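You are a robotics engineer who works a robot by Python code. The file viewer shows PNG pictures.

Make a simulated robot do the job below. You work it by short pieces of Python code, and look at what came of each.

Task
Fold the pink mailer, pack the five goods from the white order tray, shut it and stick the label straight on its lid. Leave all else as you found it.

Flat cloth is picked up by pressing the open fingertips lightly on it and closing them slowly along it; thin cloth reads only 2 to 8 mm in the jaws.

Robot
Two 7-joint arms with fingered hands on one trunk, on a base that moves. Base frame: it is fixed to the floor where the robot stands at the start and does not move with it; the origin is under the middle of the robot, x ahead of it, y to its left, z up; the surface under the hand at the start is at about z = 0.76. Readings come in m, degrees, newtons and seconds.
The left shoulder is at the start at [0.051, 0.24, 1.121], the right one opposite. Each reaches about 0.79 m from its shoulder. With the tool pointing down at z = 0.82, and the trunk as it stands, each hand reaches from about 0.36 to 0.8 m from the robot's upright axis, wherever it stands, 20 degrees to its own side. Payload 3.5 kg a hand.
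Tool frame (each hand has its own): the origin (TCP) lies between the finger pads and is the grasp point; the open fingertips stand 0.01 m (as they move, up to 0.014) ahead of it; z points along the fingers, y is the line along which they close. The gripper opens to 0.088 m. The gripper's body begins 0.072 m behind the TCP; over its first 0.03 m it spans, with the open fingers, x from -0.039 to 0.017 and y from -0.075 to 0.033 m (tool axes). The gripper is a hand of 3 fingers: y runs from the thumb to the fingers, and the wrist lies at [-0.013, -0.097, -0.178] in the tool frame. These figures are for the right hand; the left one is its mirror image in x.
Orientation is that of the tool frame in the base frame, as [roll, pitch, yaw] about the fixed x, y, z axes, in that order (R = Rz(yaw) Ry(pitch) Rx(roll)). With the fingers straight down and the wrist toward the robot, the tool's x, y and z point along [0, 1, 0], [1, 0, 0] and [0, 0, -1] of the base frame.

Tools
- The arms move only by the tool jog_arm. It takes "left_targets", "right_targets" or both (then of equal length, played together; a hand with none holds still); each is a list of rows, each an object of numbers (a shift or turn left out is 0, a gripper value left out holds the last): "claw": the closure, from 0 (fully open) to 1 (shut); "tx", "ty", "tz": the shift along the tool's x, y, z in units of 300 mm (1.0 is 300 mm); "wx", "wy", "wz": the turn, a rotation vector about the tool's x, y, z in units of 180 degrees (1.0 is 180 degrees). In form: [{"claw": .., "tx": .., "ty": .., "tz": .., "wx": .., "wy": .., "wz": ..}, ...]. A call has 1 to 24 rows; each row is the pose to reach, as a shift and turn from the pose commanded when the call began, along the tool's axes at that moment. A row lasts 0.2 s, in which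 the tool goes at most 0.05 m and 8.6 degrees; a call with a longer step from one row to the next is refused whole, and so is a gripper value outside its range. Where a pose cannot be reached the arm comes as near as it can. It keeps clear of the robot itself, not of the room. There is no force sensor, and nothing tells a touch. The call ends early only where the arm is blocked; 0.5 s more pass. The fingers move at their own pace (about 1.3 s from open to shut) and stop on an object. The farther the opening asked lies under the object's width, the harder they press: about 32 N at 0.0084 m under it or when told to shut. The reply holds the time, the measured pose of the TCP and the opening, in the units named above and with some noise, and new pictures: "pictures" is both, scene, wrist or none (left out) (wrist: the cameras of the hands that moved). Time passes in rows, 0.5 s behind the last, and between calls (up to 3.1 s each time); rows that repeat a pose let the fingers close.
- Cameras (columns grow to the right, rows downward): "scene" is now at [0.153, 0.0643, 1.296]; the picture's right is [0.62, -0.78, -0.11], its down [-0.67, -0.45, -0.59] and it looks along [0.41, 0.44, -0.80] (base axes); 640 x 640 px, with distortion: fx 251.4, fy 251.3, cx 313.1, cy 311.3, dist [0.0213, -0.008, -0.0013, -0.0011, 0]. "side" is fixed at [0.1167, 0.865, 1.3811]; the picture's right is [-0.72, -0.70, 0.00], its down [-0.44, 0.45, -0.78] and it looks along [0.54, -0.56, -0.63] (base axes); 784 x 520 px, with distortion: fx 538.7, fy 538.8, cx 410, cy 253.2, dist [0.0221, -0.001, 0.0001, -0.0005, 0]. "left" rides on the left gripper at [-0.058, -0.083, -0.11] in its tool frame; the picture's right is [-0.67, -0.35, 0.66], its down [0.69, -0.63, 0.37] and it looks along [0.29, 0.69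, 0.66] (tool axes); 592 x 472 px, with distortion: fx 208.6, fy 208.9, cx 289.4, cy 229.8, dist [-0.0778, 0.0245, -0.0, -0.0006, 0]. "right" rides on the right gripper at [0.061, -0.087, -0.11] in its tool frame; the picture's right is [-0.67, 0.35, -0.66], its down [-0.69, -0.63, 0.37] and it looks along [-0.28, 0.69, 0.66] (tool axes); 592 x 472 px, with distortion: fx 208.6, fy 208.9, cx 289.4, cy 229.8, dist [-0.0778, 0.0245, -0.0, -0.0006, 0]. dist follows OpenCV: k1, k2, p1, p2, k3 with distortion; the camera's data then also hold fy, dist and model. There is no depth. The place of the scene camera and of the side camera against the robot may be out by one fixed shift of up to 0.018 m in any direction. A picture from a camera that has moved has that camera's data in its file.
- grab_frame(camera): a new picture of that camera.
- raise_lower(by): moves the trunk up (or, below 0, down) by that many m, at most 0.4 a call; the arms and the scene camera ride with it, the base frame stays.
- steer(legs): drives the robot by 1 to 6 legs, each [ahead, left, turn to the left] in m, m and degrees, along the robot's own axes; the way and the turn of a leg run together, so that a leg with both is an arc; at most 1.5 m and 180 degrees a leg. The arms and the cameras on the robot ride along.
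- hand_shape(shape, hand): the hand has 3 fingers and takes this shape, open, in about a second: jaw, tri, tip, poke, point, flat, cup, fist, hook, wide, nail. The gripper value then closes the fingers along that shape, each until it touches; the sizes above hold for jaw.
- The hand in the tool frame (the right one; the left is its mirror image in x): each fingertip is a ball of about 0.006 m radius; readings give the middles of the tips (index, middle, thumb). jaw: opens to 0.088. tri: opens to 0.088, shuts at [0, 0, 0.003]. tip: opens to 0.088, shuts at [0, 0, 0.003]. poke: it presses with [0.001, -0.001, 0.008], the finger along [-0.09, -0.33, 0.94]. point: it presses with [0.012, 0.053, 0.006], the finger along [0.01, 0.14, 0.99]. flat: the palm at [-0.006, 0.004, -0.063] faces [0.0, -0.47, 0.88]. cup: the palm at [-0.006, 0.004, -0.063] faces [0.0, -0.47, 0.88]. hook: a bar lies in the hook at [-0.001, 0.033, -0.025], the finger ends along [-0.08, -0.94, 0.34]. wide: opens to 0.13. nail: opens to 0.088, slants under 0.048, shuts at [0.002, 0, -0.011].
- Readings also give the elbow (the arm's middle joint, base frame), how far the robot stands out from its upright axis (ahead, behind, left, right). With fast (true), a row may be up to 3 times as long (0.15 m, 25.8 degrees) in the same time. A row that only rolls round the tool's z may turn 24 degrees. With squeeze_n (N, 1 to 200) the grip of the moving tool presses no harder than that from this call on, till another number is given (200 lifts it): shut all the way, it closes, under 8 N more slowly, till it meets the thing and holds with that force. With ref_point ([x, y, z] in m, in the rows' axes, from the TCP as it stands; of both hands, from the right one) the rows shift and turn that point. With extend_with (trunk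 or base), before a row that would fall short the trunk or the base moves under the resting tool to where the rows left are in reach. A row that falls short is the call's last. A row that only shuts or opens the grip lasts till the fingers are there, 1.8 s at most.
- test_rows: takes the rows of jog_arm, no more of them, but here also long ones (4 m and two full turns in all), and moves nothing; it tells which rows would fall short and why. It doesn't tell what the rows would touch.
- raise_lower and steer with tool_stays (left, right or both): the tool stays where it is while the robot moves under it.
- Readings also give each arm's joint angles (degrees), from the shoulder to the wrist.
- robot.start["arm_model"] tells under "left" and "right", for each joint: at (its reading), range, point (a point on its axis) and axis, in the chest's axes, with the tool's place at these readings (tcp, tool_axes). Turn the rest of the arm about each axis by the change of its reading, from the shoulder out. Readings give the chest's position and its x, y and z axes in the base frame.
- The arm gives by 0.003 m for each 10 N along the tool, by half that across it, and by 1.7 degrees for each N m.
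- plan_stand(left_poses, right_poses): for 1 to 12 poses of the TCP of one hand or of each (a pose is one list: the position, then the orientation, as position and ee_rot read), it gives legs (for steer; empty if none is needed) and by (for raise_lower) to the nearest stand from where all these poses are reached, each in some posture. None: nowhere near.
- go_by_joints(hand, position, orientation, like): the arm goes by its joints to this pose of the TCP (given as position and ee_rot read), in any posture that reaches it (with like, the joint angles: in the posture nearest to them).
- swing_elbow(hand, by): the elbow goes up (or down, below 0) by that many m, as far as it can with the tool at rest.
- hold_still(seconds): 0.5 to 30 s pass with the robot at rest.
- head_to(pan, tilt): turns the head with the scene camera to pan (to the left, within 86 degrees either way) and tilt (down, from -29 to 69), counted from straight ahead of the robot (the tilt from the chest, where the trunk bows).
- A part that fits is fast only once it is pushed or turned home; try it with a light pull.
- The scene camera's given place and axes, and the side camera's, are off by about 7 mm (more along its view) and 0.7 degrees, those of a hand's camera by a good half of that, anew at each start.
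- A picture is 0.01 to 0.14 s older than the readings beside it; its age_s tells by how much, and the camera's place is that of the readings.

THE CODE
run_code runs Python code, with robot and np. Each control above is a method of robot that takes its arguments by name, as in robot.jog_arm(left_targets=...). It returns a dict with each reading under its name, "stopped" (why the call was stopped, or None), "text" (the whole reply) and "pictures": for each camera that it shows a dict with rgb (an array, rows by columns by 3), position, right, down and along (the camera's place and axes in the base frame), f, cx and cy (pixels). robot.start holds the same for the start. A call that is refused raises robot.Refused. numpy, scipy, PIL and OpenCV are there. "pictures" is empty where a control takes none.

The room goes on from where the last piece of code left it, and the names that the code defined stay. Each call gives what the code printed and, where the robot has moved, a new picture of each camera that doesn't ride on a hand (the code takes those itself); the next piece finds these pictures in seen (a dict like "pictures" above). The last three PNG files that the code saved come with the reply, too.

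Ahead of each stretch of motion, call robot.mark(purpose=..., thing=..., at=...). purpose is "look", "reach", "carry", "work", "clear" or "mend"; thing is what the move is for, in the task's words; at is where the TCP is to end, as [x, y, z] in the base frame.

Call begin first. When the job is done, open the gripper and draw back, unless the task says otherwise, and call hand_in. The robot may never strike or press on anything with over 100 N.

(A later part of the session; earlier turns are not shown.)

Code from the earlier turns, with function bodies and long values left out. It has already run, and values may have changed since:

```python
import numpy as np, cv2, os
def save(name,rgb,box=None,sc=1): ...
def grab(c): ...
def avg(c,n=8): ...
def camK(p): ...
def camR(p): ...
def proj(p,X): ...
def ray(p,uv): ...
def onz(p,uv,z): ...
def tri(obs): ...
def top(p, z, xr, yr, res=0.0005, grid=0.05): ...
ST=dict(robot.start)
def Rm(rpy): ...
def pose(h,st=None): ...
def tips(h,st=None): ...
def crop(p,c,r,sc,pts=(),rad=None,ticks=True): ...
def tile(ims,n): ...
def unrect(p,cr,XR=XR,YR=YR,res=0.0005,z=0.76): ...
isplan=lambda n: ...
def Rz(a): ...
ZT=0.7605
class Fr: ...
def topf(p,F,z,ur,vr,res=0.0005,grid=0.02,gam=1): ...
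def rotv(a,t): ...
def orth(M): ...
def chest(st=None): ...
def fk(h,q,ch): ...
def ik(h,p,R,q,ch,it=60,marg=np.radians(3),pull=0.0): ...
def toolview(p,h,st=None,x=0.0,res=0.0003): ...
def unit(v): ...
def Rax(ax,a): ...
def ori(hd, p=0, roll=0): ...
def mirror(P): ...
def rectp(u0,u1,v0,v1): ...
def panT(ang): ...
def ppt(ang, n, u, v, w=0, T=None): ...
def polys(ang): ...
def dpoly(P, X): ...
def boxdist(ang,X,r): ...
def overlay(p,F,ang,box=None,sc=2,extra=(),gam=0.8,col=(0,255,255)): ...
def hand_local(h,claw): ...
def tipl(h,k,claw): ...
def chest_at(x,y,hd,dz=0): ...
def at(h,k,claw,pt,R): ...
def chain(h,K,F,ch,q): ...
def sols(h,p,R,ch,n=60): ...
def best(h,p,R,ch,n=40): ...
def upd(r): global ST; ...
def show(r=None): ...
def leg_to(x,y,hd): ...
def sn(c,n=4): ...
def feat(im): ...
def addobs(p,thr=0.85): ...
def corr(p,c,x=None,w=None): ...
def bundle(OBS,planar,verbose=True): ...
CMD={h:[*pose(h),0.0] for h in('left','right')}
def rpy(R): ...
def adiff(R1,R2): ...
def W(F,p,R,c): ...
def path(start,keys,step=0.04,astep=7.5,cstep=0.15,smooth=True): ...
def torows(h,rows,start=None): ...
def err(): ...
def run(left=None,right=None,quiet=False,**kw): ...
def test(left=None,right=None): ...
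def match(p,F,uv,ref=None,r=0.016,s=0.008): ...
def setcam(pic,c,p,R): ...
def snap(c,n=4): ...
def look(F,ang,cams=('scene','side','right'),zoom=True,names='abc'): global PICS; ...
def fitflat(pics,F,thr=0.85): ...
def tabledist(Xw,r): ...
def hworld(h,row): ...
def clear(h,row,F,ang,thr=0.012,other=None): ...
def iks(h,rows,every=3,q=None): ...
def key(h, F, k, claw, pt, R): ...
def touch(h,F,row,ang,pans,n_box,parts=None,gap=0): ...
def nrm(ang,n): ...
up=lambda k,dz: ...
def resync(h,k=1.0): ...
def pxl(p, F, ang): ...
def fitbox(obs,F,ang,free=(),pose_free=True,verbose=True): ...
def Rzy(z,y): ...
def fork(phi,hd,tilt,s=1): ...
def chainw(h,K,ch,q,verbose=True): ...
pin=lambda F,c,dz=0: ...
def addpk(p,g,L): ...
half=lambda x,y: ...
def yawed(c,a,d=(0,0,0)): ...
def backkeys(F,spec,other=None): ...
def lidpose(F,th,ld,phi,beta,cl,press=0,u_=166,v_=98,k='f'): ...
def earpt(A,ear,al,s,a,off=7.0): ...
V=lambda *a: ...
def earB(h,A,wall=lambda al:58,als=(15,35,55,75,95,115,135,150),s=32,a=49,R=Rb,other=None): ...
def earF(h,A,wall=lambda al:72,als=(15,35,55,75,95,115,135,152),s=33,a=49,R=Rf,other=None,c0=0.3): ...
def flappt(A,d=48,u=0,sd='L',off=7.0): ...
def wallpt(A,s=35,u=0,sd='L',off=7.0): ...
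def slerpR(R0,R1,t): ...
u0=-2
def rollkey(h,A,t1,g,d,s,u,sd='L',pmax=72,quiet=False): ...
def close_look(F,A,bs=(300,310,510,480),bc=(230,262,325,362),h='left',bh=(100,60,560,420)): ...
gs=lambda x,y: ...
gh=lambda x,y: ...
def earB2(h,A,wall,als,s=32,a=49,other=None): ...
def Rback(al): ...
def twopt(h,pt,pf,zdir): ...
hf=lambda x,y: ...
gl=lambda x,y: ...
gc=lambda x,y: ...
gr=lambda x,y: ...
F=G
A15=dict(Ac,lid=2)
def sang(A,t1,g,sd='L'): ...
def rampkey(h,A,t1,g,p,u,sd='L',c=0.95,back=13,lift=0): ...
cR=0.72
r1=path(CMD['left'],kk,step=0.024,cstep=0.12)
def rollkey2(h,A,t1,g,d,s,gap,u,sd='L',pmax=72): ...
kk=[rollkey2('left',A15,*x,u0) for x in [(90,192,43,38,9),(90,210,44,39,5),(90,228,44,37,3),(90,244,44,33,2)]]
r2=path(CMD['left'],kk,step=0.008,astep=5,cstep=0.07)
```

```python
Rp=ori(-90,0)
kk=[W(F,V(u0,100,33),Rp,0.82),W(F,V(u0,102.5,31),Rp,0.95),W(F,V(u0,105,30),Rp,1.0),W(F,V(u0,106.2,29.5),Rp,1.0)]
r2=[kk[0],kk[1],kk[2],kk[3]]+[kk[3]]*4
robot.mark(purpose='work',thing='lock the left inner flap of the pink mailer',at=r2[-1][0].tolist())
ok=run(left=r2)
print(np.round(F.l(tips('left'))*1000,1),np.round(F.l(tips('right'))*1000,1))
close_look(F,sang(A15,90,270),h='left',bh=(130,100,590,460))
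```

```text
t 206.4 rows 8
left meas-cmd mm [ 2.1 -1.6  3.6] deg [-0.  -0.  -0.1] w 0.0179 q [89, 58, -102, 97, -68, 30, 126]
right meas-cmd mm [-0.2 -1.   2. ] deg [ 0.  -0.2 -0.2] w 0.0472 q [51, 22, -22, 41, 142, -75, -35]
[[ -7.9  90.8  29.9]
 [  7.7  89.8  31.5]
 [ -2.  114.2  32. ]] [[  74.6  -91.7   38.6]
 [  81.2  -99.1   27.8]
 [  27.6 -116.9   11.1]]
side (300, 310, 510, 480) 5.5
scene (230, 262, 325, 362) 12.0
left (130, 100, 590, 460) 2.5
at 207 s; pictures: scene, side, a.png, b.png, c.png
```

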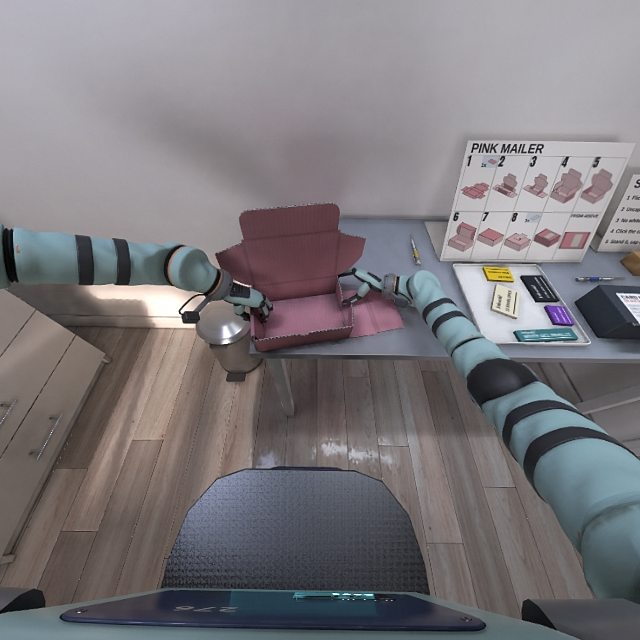

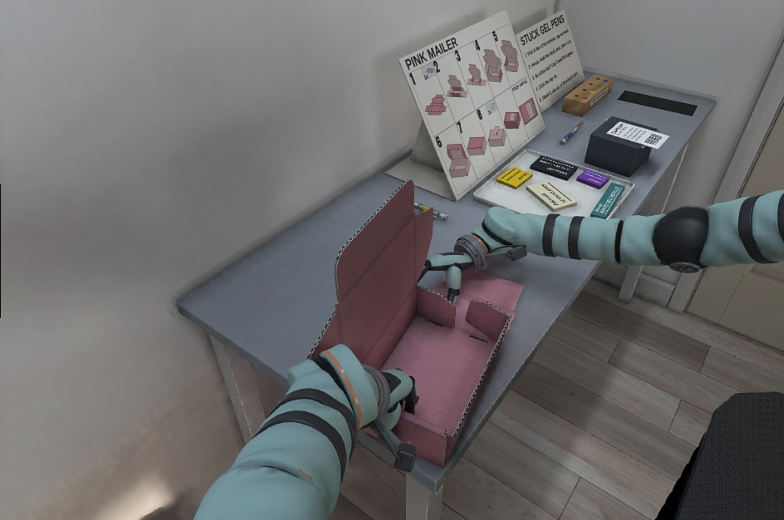

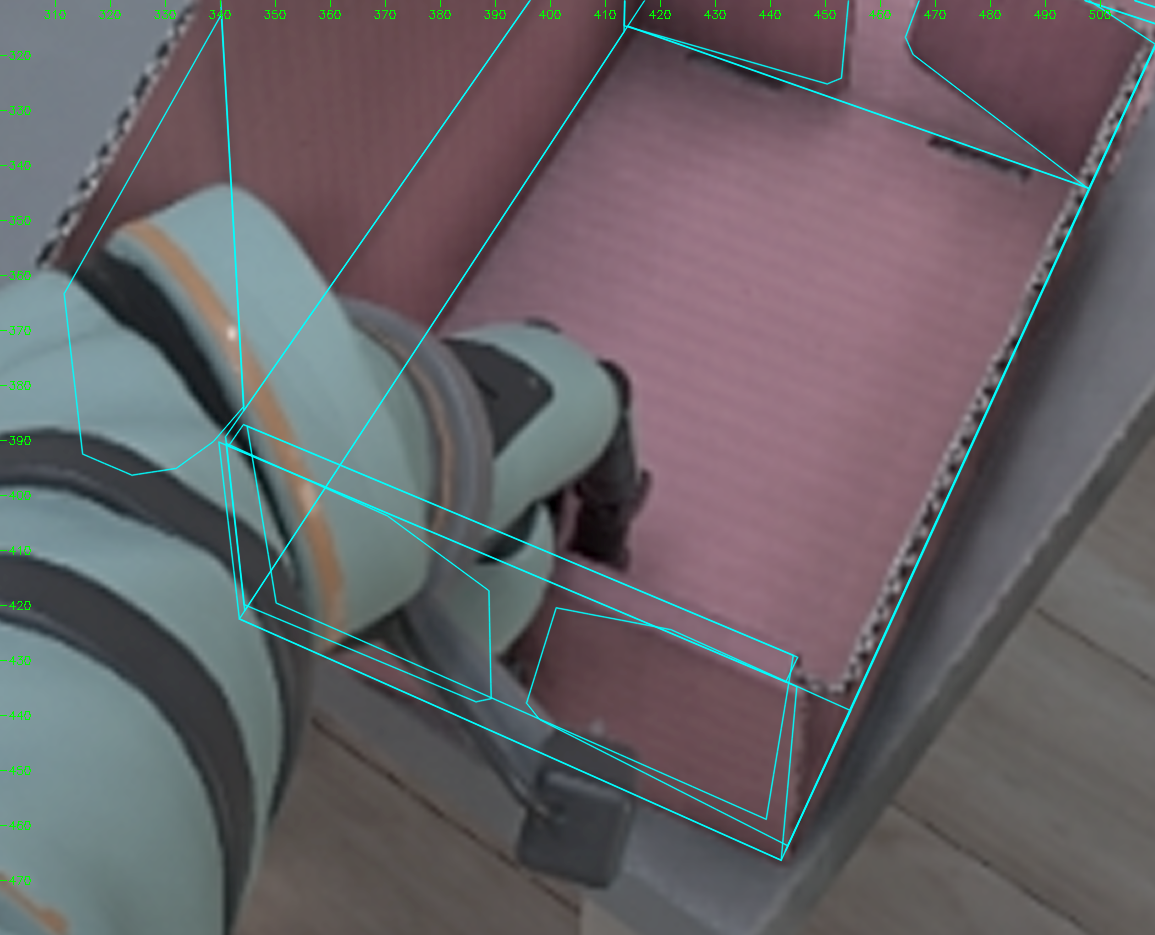

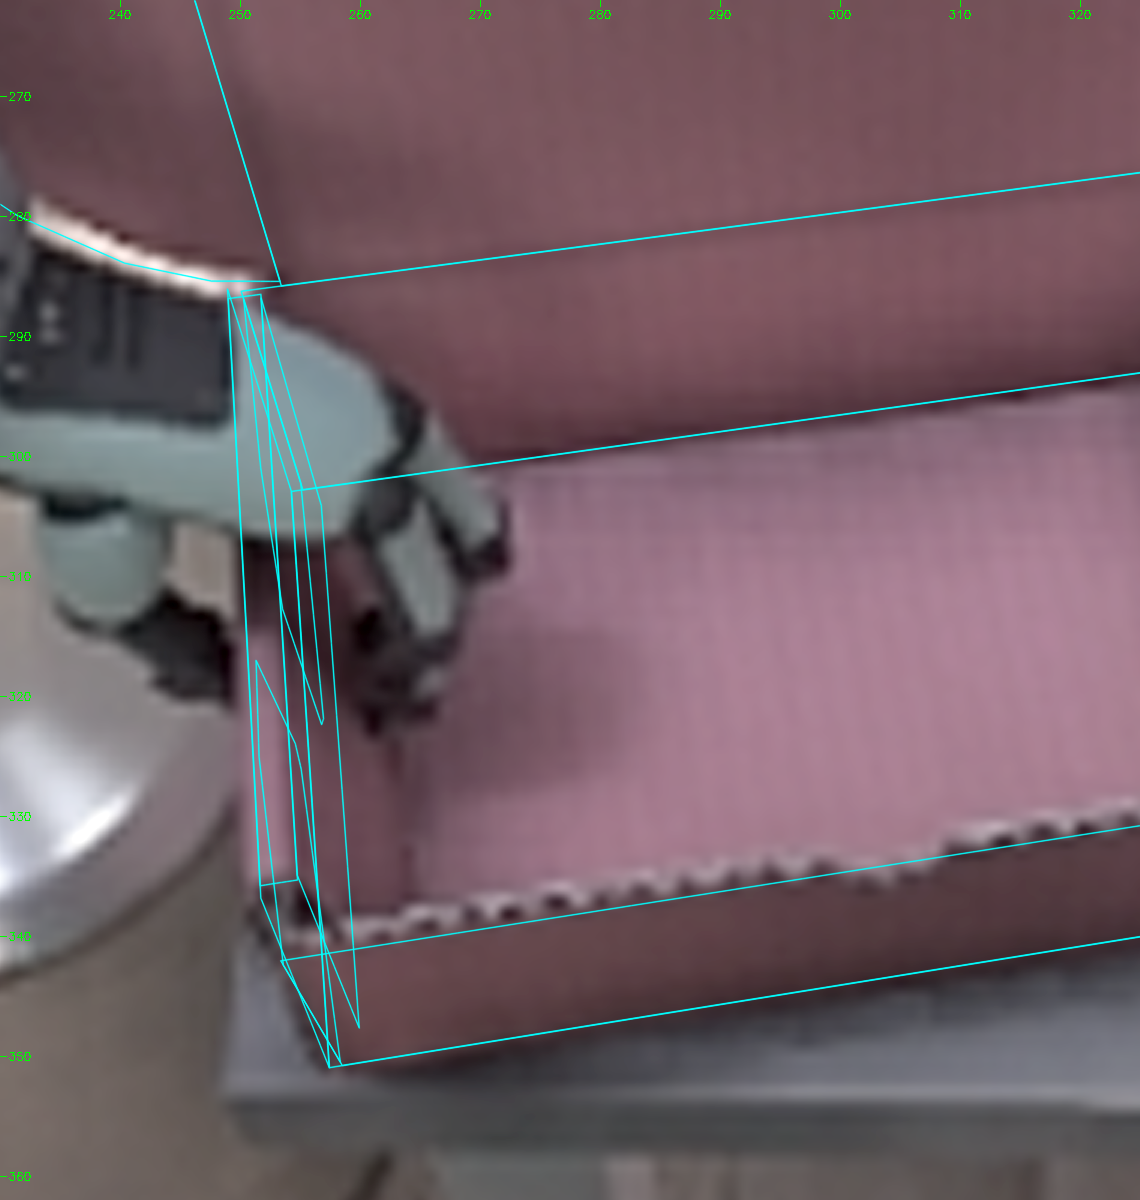

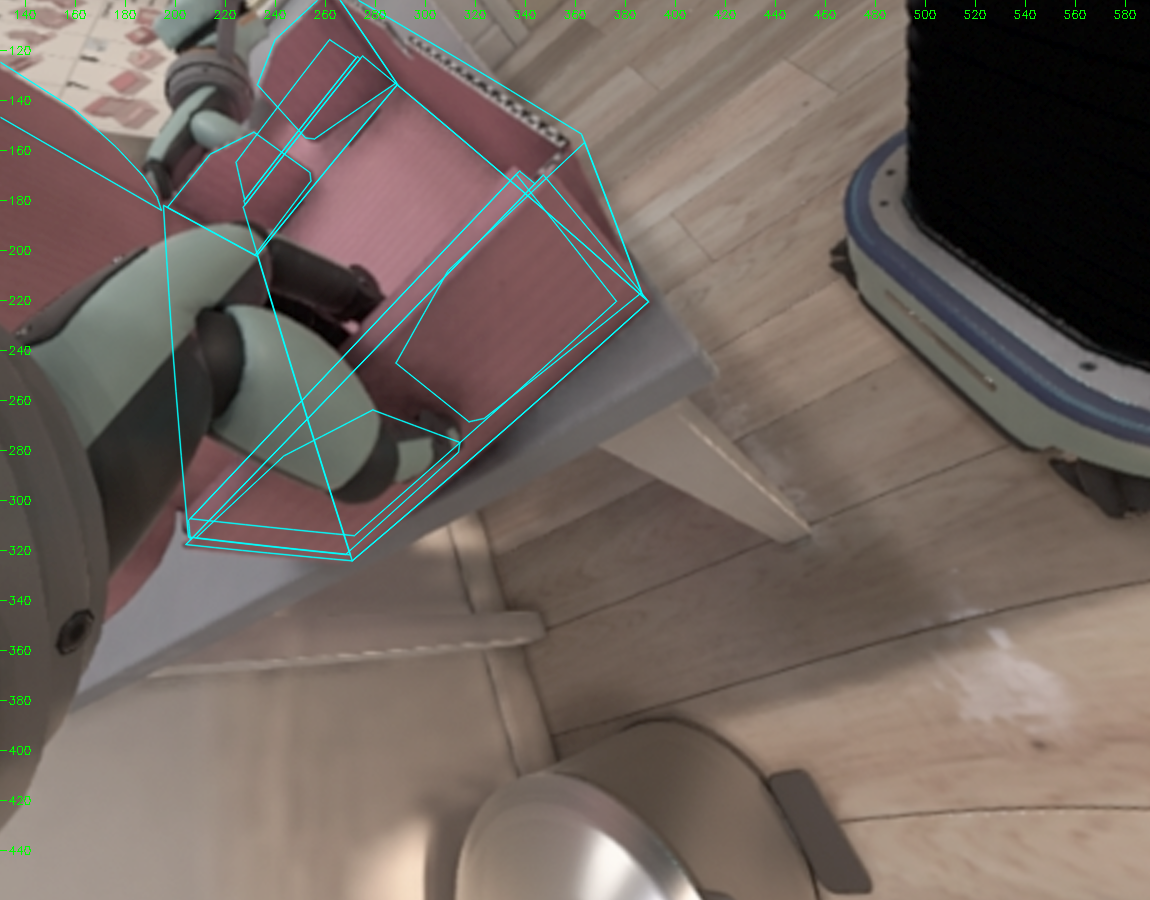

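```python
upd(robot.hold_still(seconds=0.6));err()
print(np.round(F.l(tips('left'))*1000,1))
p=sn('right',8);PICS['right']=p
save('a.png',overlay(p,F,None,(40,150,230,270),6,[]))
p=sn('scene',8);PICS['scene']=p
save('b.png',overlay(p,F,None,(240,280,300,355),14,[]))
```

```text
left meas-cmd mm [-0.7 -0.7  4.3] deg [-0.2  0.   0. ] w 0.0157 q [89, 58, -102, 97, -68, 30, 126]
right meas-cmd mm [-0.5 -0.9  2.1] deg [-0.  -0.1 -0.1] w 0.0472 q [51, 22, -22, 41, 142, -75, -35]
[[-10.1  92.1  30.7]
 [  5.8  92.5  32.3]
 [ -2.3 116.   33.2]]
at 207 s; pictures: scene, side, a.png, b.png
```

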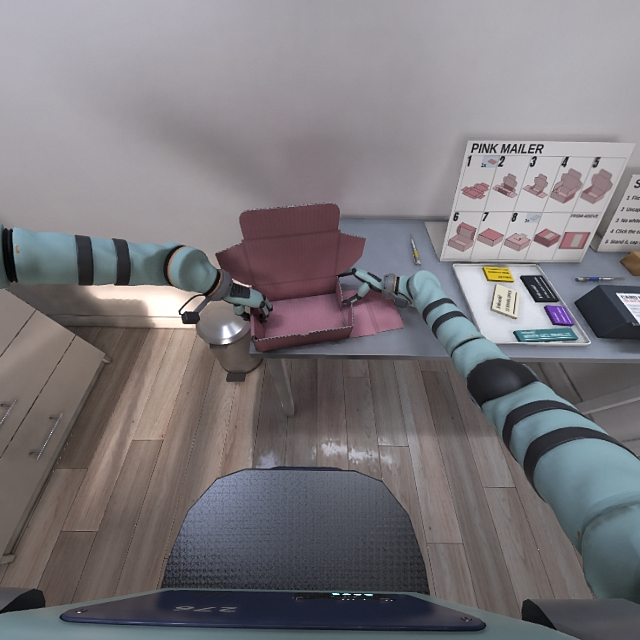

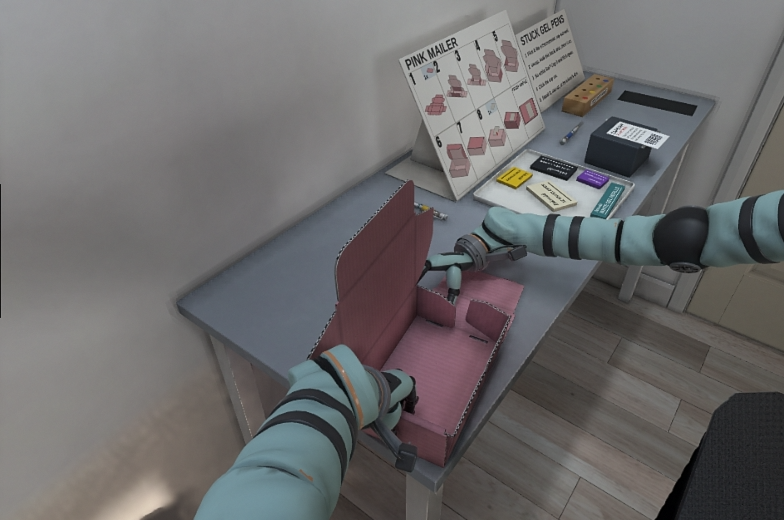

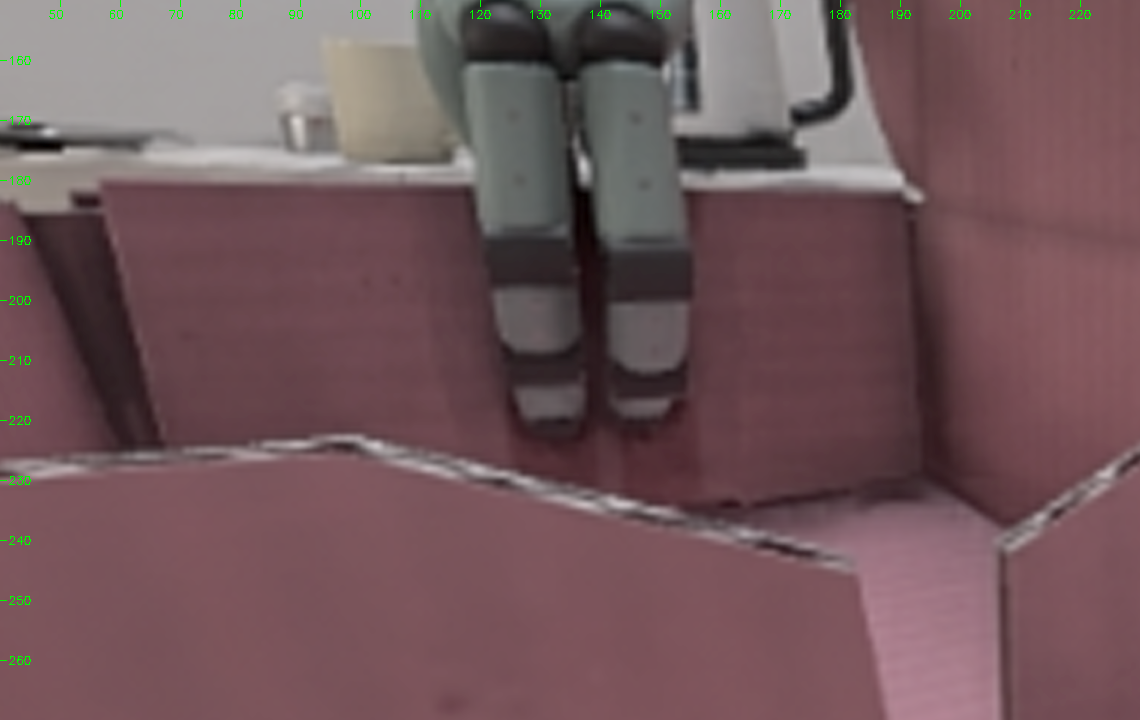

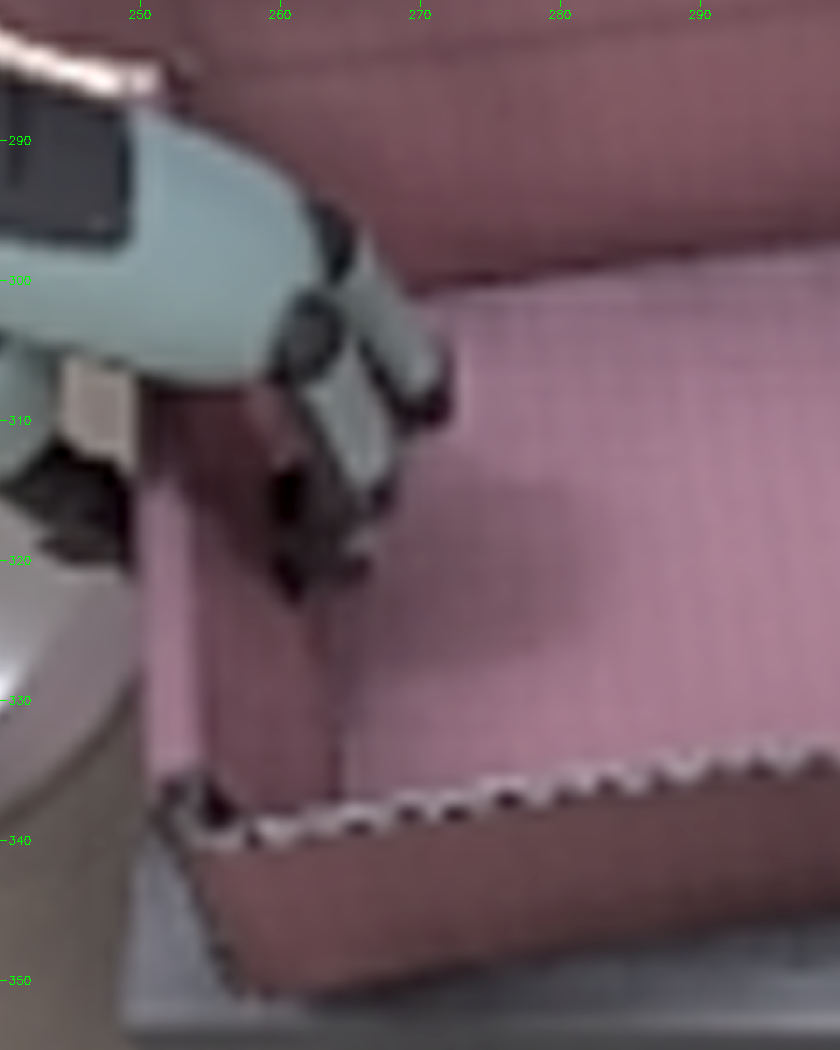

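```python
for uv in [(240+338/14,280+700/14),(240+343/14,280+790/14)]:
    print(np.round(F.l(onz(PICS['scene'],uv,ZT+0.003))*1000,1))
r2=[W(F,V(u0,106.2,32),Rp,1.0),W(F,V(u0,106.2,34.5),Rp,1.0),W(F,V(u0,106.2,35.5),Rp,1.0),W(F,V(u0,106.2,35.5),Rp,1.0)]
ok=run(left=r2)
print(np.round(F.l(tips('left'))*1000,1),np.round(np.array(ST['left_fingertips'])*1000,1))
p=sn('right',8);PICS['right']=p
save('a.png',overlay(p,F,None,(40,150,230,270),6,[]))
p=sn('scene',8);PICS['scene']=p
save('b.png',overlay(p,F,None,(240,280,300,355),14,[]))
```

```text
[-18.2  90.    3. ]
[-36.2  90.4   3. ]
t 208.3 rows 4
left meas-cmd mm [2.3 0.6 0.6] deg [-0.  -0.  -0.4] w 0.0156 q [89, 58, -102, 97, -68, 30, 126]
right meas-cmd mm [-0.1 -0.6  1.8] deg [ 0.1 -0.3 -0.3] w 0.0471 q [51, 22, -22, 41, 142, -75, -35]
[[ -3.8  92.4  34.1]
 [  8.9  93.2  33.9]
 [  1.5 115.3  35.3]] [[-4.  13.7  2. ]
 [ 8.6 12.8  2.2]
 [ 1.1 -9.3  0.8]]
at 208 s; pictures: scene, side, a.png, b.png
```

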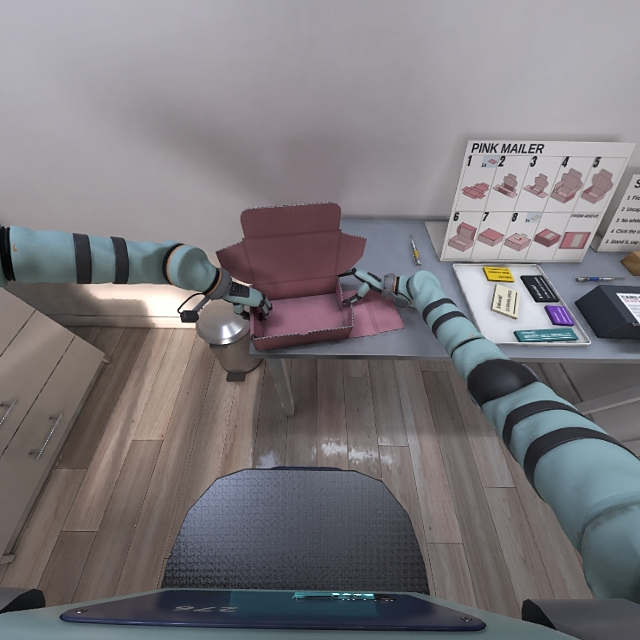

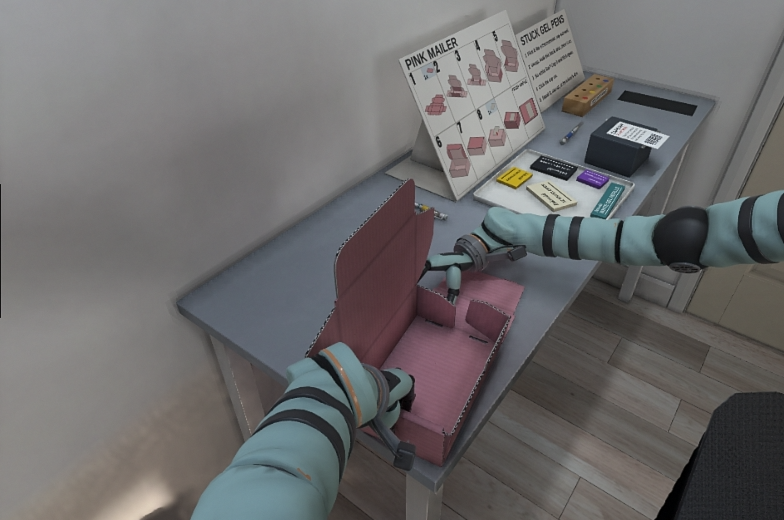

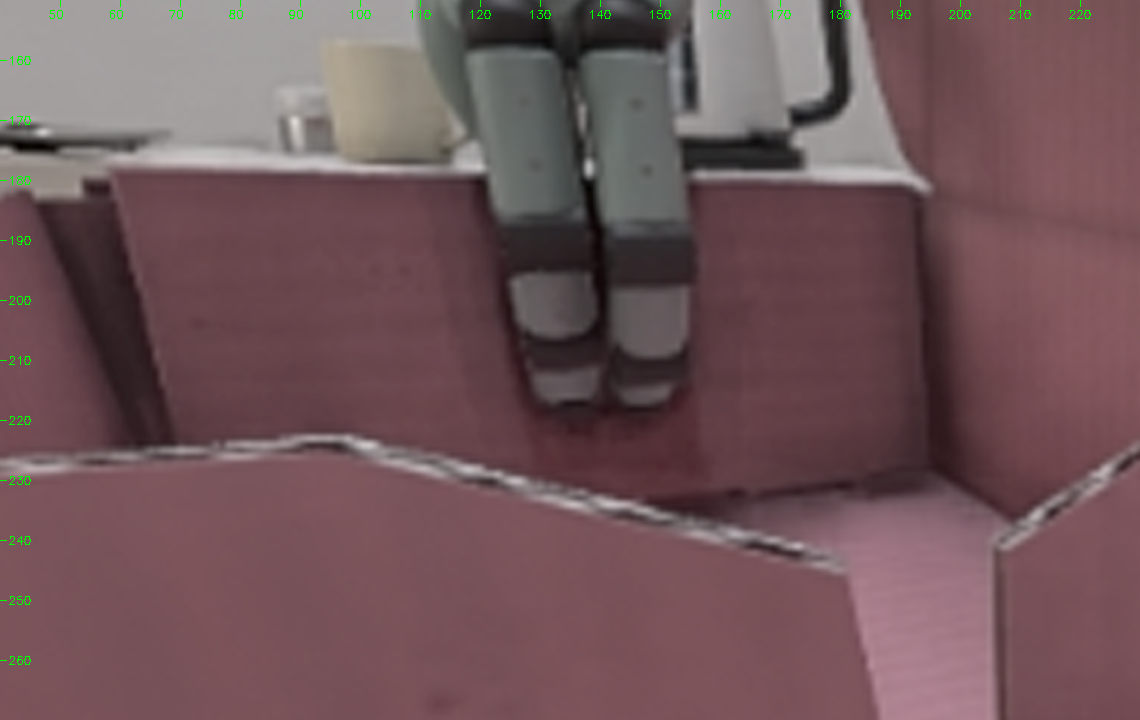

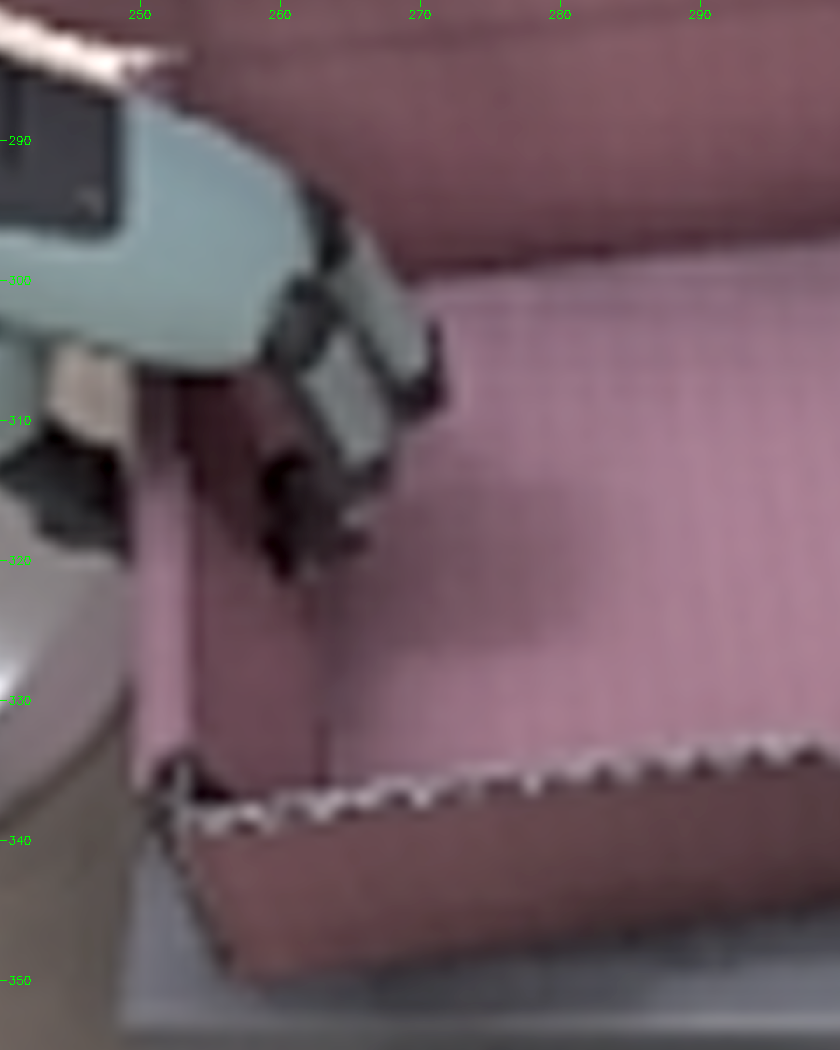

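```python
r2=[W(F,V(u0,106.2,z),ori(-90,p),1.0) for z,p in [(35,4),(34.5,8),(34.5,12),(34.5,15),(34.5,15)]]
ok=run(left=r2)
print(np.round(F.l(tips('left'))*1000,1),np.round(np.array(ST['left_fingertips'])*1000,1))
def tablook():
    p=sn('right',8);PICS['right']=p
    save('a.png',overlay(p,F,None,(40,150,230,270),6,[]))
    p=sn('scene',8);PICS['scene']=p
    save('b.png',overlay(p,F,None,(240,280,300,355),14,[]))
tablook()
```

```text
t 209.5 rows 5
left meas-cmd mm [1.7 1.5 1.5] deg [ 0.3 -0.  -0.3] w 0.0156 q [71, 62, -84, 96, -54, 31, 102]
right meas-cmd mm [-0.  -0.9  2.1] deg [-0.2 -0.2 -0.2] w 0.0471 q [51, 22, -22, 41, 142, -75, -35]
[[ -4.5  94.2  36.1]
 [  7.   92.4  36.7]
 [  0.3 115.4  34.2]] [[-4.5 12.5  3.2]
 [ 7.  14.3  3. ]
 [ 0.2 -8.5 -0.4]]
at 209 s; pictures: scene, side, a.png, b.png
```

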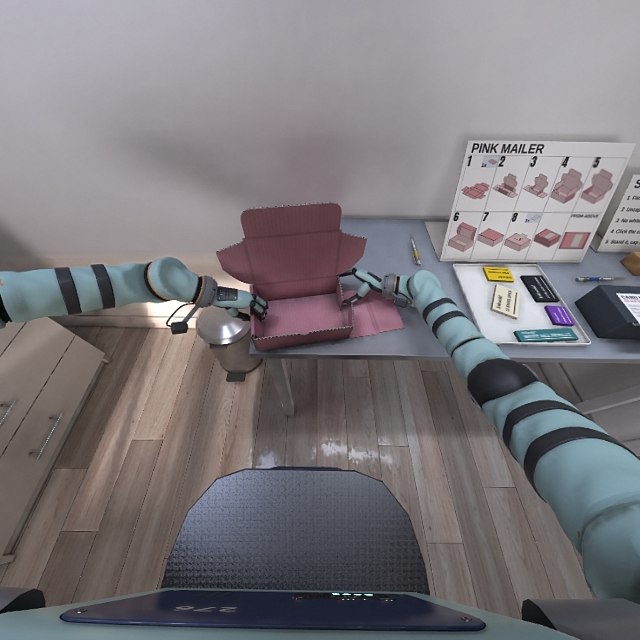

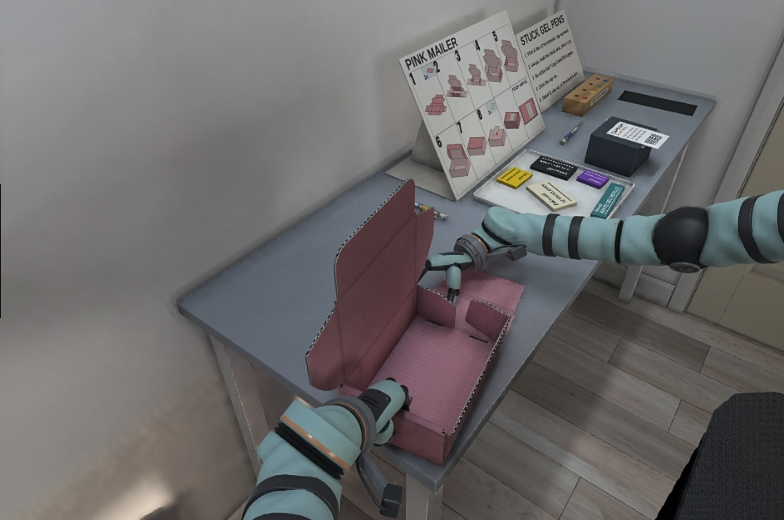

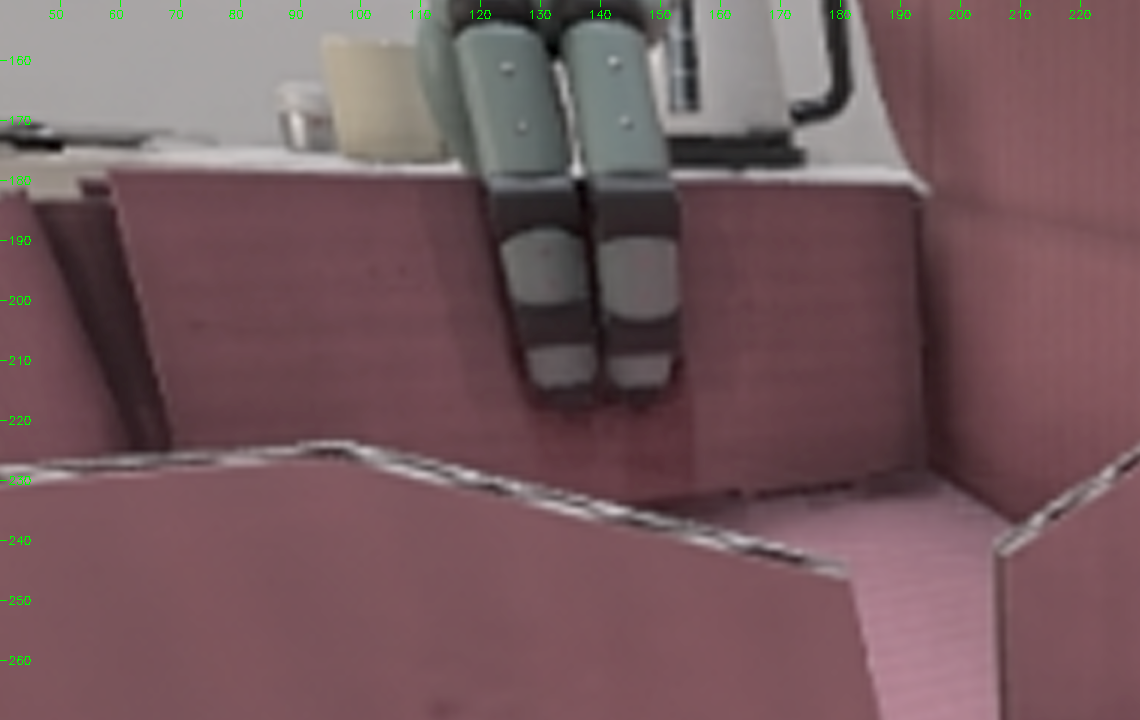

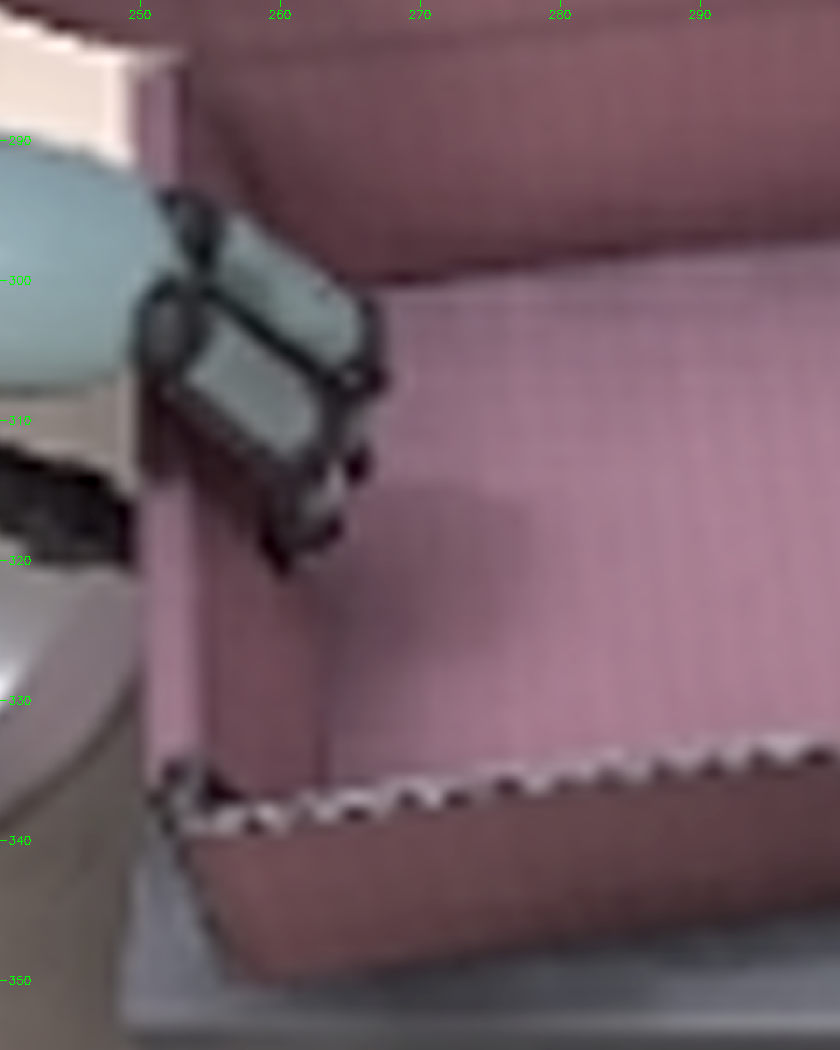

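```python
kk=[W(F,V(u0,104,33),ori(-90,10),0.74),W(F,V(u0,102,29),ori(-90,5),0.66),W(F,V(u0,100.5,22),ori(-90,2),0.62),W(F,V(u0,100,16.5),ori(-90,1),0.62),W(F,V(u0,100,16.5),ori(-90,1),0.62)]
print(clear('left',kk[-1],F,sang(A15,90,252),0.01))
kk2=[W(F,V(u0,101,16.5),ori(-90,1),0.8),W(F,V(u0,102.5,16.5),ori(-90,2),0.95),W(F,V(u0,104,17),ori(-90,3),1.0),W(F,V(u0,105,17),ori(-90,3),1.0)]
kk2+=[kk2[-1]]*4
print(clear('left',kk2[-1],F,sang(A15,90,270),0.01))
robot.mark(purpose='work',thing='lock the left inner flap of the pink mailer',at=kk2[-1][0].tolist())
ok=run(left=kk)
print(np.round(F.l(tips('left'))*1000,1))
ok=run(left=kk2)
print(np.round(F.l(tips('left'))*1000,1),np.round(np.array(ST['left_fingertips'])*1000,1))
tablook()
```

```text
idx/floor 6, mid/floor 6, thb/eFL 5, thb/sL -0, palm/tL 10, thb/tL -0, idx/iL -0, mid/iL 0, palm/iL 10, thb/iL 6, idx/table 8, mid/table 8, thb/table 9
idx/floor 6, mid/floor 6, thb/floor 6, idx/eBL 6, mid/eBL -0, thb/eBL 2, idx/eFL 4, thb/eFL -1, idx/sL 4, mid/sL 4, thb/sL -5, palm/tL 8, thb/tL 5, idx/iL -3, mid/iL -3, palm/iL 8, thb/iL 2, idx/table 8, mid/table 8, thb/table 8
t 211.5 rows 5
left meas-cmd mm [-0.1  0.9 -0.8] deg [ 0.1 -0.1 -0.2] w 0.0351 q [86, 56, -102, 95, -66, 28, 124]
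right meas-cmd mm [-0. -1.  2.] deg [-0.2 -0.2 -0.2] w 0.0471 q [51, 22, -22, 41, 142, -75, -34]
[[ -6.3  78.1  13.1]
 [  8.1  77.3  12.8]
 [ -1.6 123.9  13.2]]
t 213.2 rows 8
left meas-cmd mm [-0.9  2.8 -0.2] deg [ 0.3  0.2 -0.2] w 0.0147 q [84, 58, -99, 95, -64, 28, 120]
right meas-cmd mm [ 1.2 -1.8  0.7] deg [-0.2 -0.2 -0.1] w 0.0471 q [51, 23, -22, 41, 142, -75, -34]
[[ -3.4  97.6  16.2]
 [  7.2  95.9  15.9]
 [ -2.6 112.6  16.2]] [[-1.4 10.3  1.1]
 [ 9.2 12.   1.5]
 [-0.6 -4.7  0.4]]
at 213 s; pictures: scene, side, a.png, b.png
```

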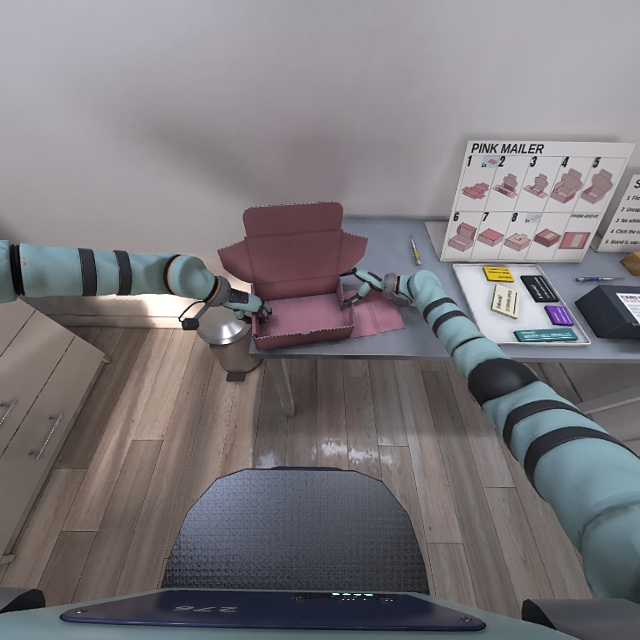

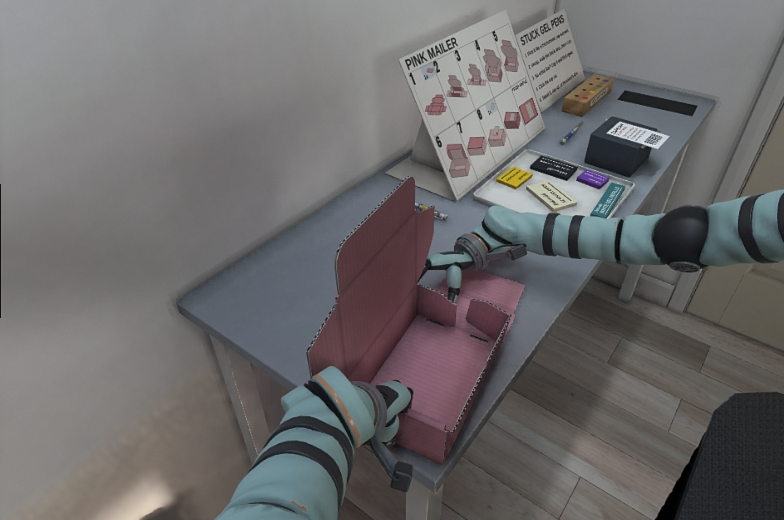

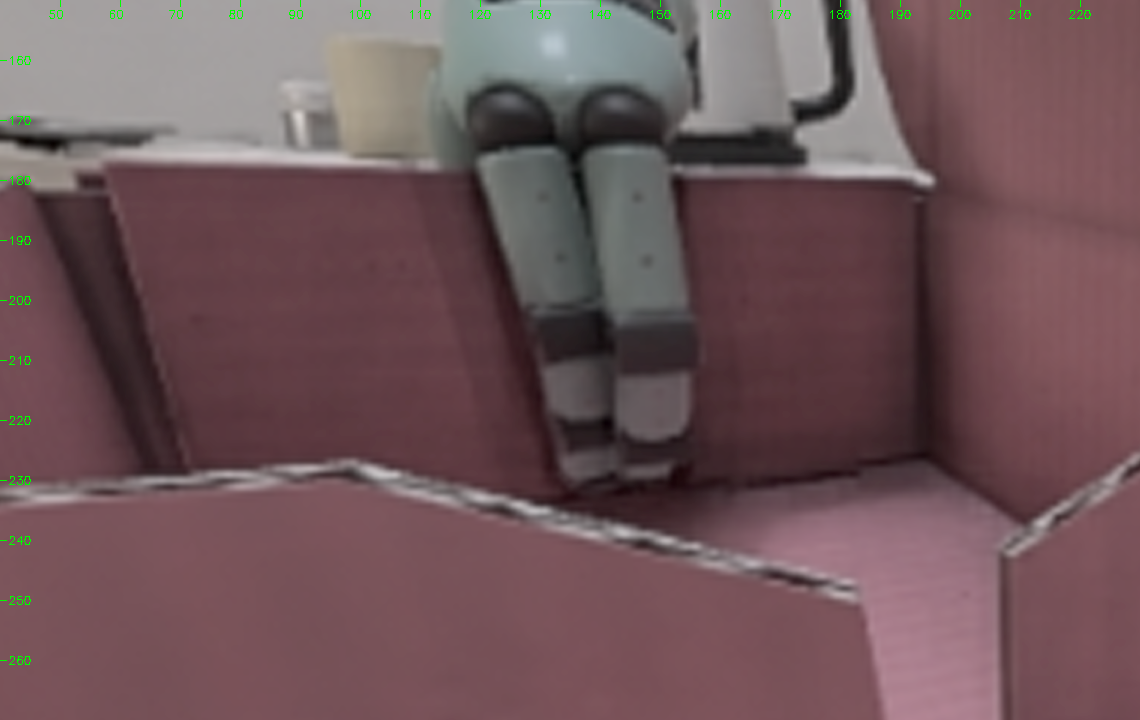

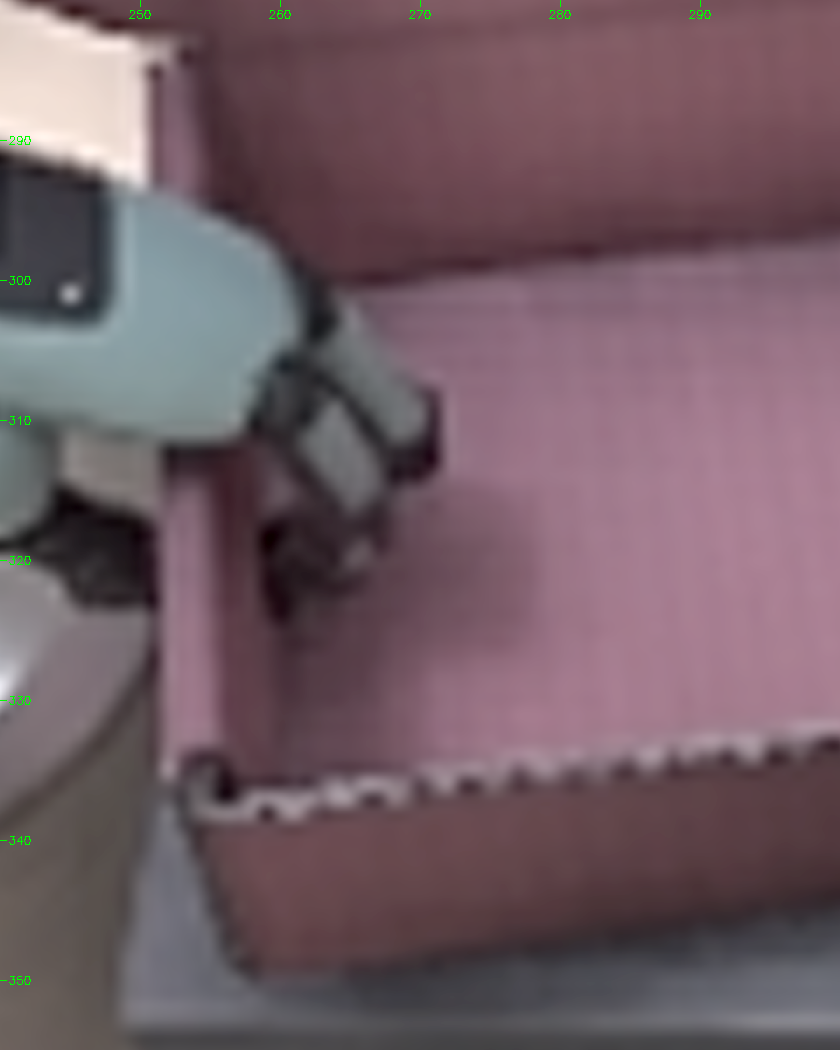

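```python
A16=dict(sang(A15,90,270),front=87,back=90,lid=0,eBL=90,eFL=90,eBR=88,eFR=74)
c0=CMD['right']
R1r=fork(96,88,19)
def bw(dv): return F.R@V(*dv)
kR=[(c0[0]+bw((1,-4,7)),c0[1],0.22,0.008),(c0[0]+bw((2,-45,16)),c0[1],0.22,0.03),key('right',F,'f',0.3,V(45,-215,55),slerpR(F.R.T@c0[1],R1r,0.5)),key('right',F,'f',0.3,V(10,-275,48),slerpR(F.R.T@c0[1],R1r,0.9)),key('right',F,'f',0.3,V(0,-282,20),R1r)+(0.025,)]
rR=path(c0,kR)
def tiltrow(row,ang,piv=V(0,110.4,0)):
    Rt=F.R@Rax([1,0,0],-ang)@F.R.T;P=F.w(piv);return (P+Rt@(row[0]-P),Rt@row[1],row[2])
cl=CMD['left'];cl=(cl[0]+[0,0,-0.0015],cl[1],1.0)
n=len(rR)
rL=[cl]*(n-3)+[tiltrow(cl,a) for a in(3,6,9)]
for i,r in enumerate(rR): print('R',i,np.round(F.l(r[0])*1000),round(r[2],2),clear('right',r,F,A16,0.010))
print(np.round(F.l(rL[-1][0])*1000,1),np.round(F.R.T@rL[-1][1][:,2],2))
q=iks('right',rR,3)
t=test(left=rL,right=rR)
if 'every row' in t['text']:
    robot.mark(purpose='reach',thing='right side flap of the pink mailer (left hand tips the box)',at=rR[-1][0].tolist())
    ok=run(left=rL,right=rR)
    print(np.round(F.l(tips('left'))*1000,1),np.round(F.l(tips('right'))*1000,1))
    look(F,A16,['scene','side','right'])
```

```text
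R 0 [  54. -112.   28.] 0.22 idx/back 4, idx/eBR 4, thb/eBR 10, idx/wR 7, palm/wR 10, thb/sR 1, thb/table 3
R 1 [  57. -135.   34.] 0.22 thb/sR 7, thb/table 9
R 2 [  49. -166.   40.] 0.23 
R 3 [  29. -196.   45.] 0.27 
R 4 [   8. -227.   47.] 0.3 
R 5 [ -13. -261.   46.] 0.3 
R 6 [ -29. -280.   44.] 0.3 
R 7 [ -37. -284.   19.] 0.3 flange/table 8, mid/table 7, thb/table 9, wrist/table 1
[ -2.  107.5  16.2] [ 0.   -0.21 -0.98]
  ik 0 0.0 [52, 22, -22, 39, 143, -76, -34]
  ik 3 0.0 [46, 32, -20, 47, 148, -79, -22]
  ik 6 0.0 [32, 44, -17, 60, 153, -73, -7]
  ik 7 0.0 [31, 42, -17, 57, 153, -73, -8]
every row is in reach
left fingertips at the last pose, as now bent (base frame): [[0.397, 0.586, 0.779], [0.407, 0.587, 0.779], [0.393, 0.6, 0.777]]
right fingertips at the last pose, as now bent (base frame): [[0.512, 0.227, 0.786], [0.512, 0.221, 0.773], [0.455, 0.206, 0.779]]
t 215.4 rows 8
left meas-cmd mm [0.4 1.5 0.4] deg [ 0.1 -0.2 -0.4] w 0.0141 q [72, 60, -87, 94, -56, 30, 104]
right meas-cmd mm [-0.3 -1.4 -0.9] deg [ 0.  -0.   0.1] w 0.0613 q [29, 38, -8, 57, 145, -78, -3]
[[ -3.9  96.4  16.9]
 [  8.8  96.2  17.9]
 [ -1.4 113.1  16.8]] [[  -0.5 -279.1   25.2]
 [   0.6 -285.2   12.1]
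 [ -74.5 -282.3   13.2]]
at 215 s; pictures: scene, side, a.png, b.png, c.png
```

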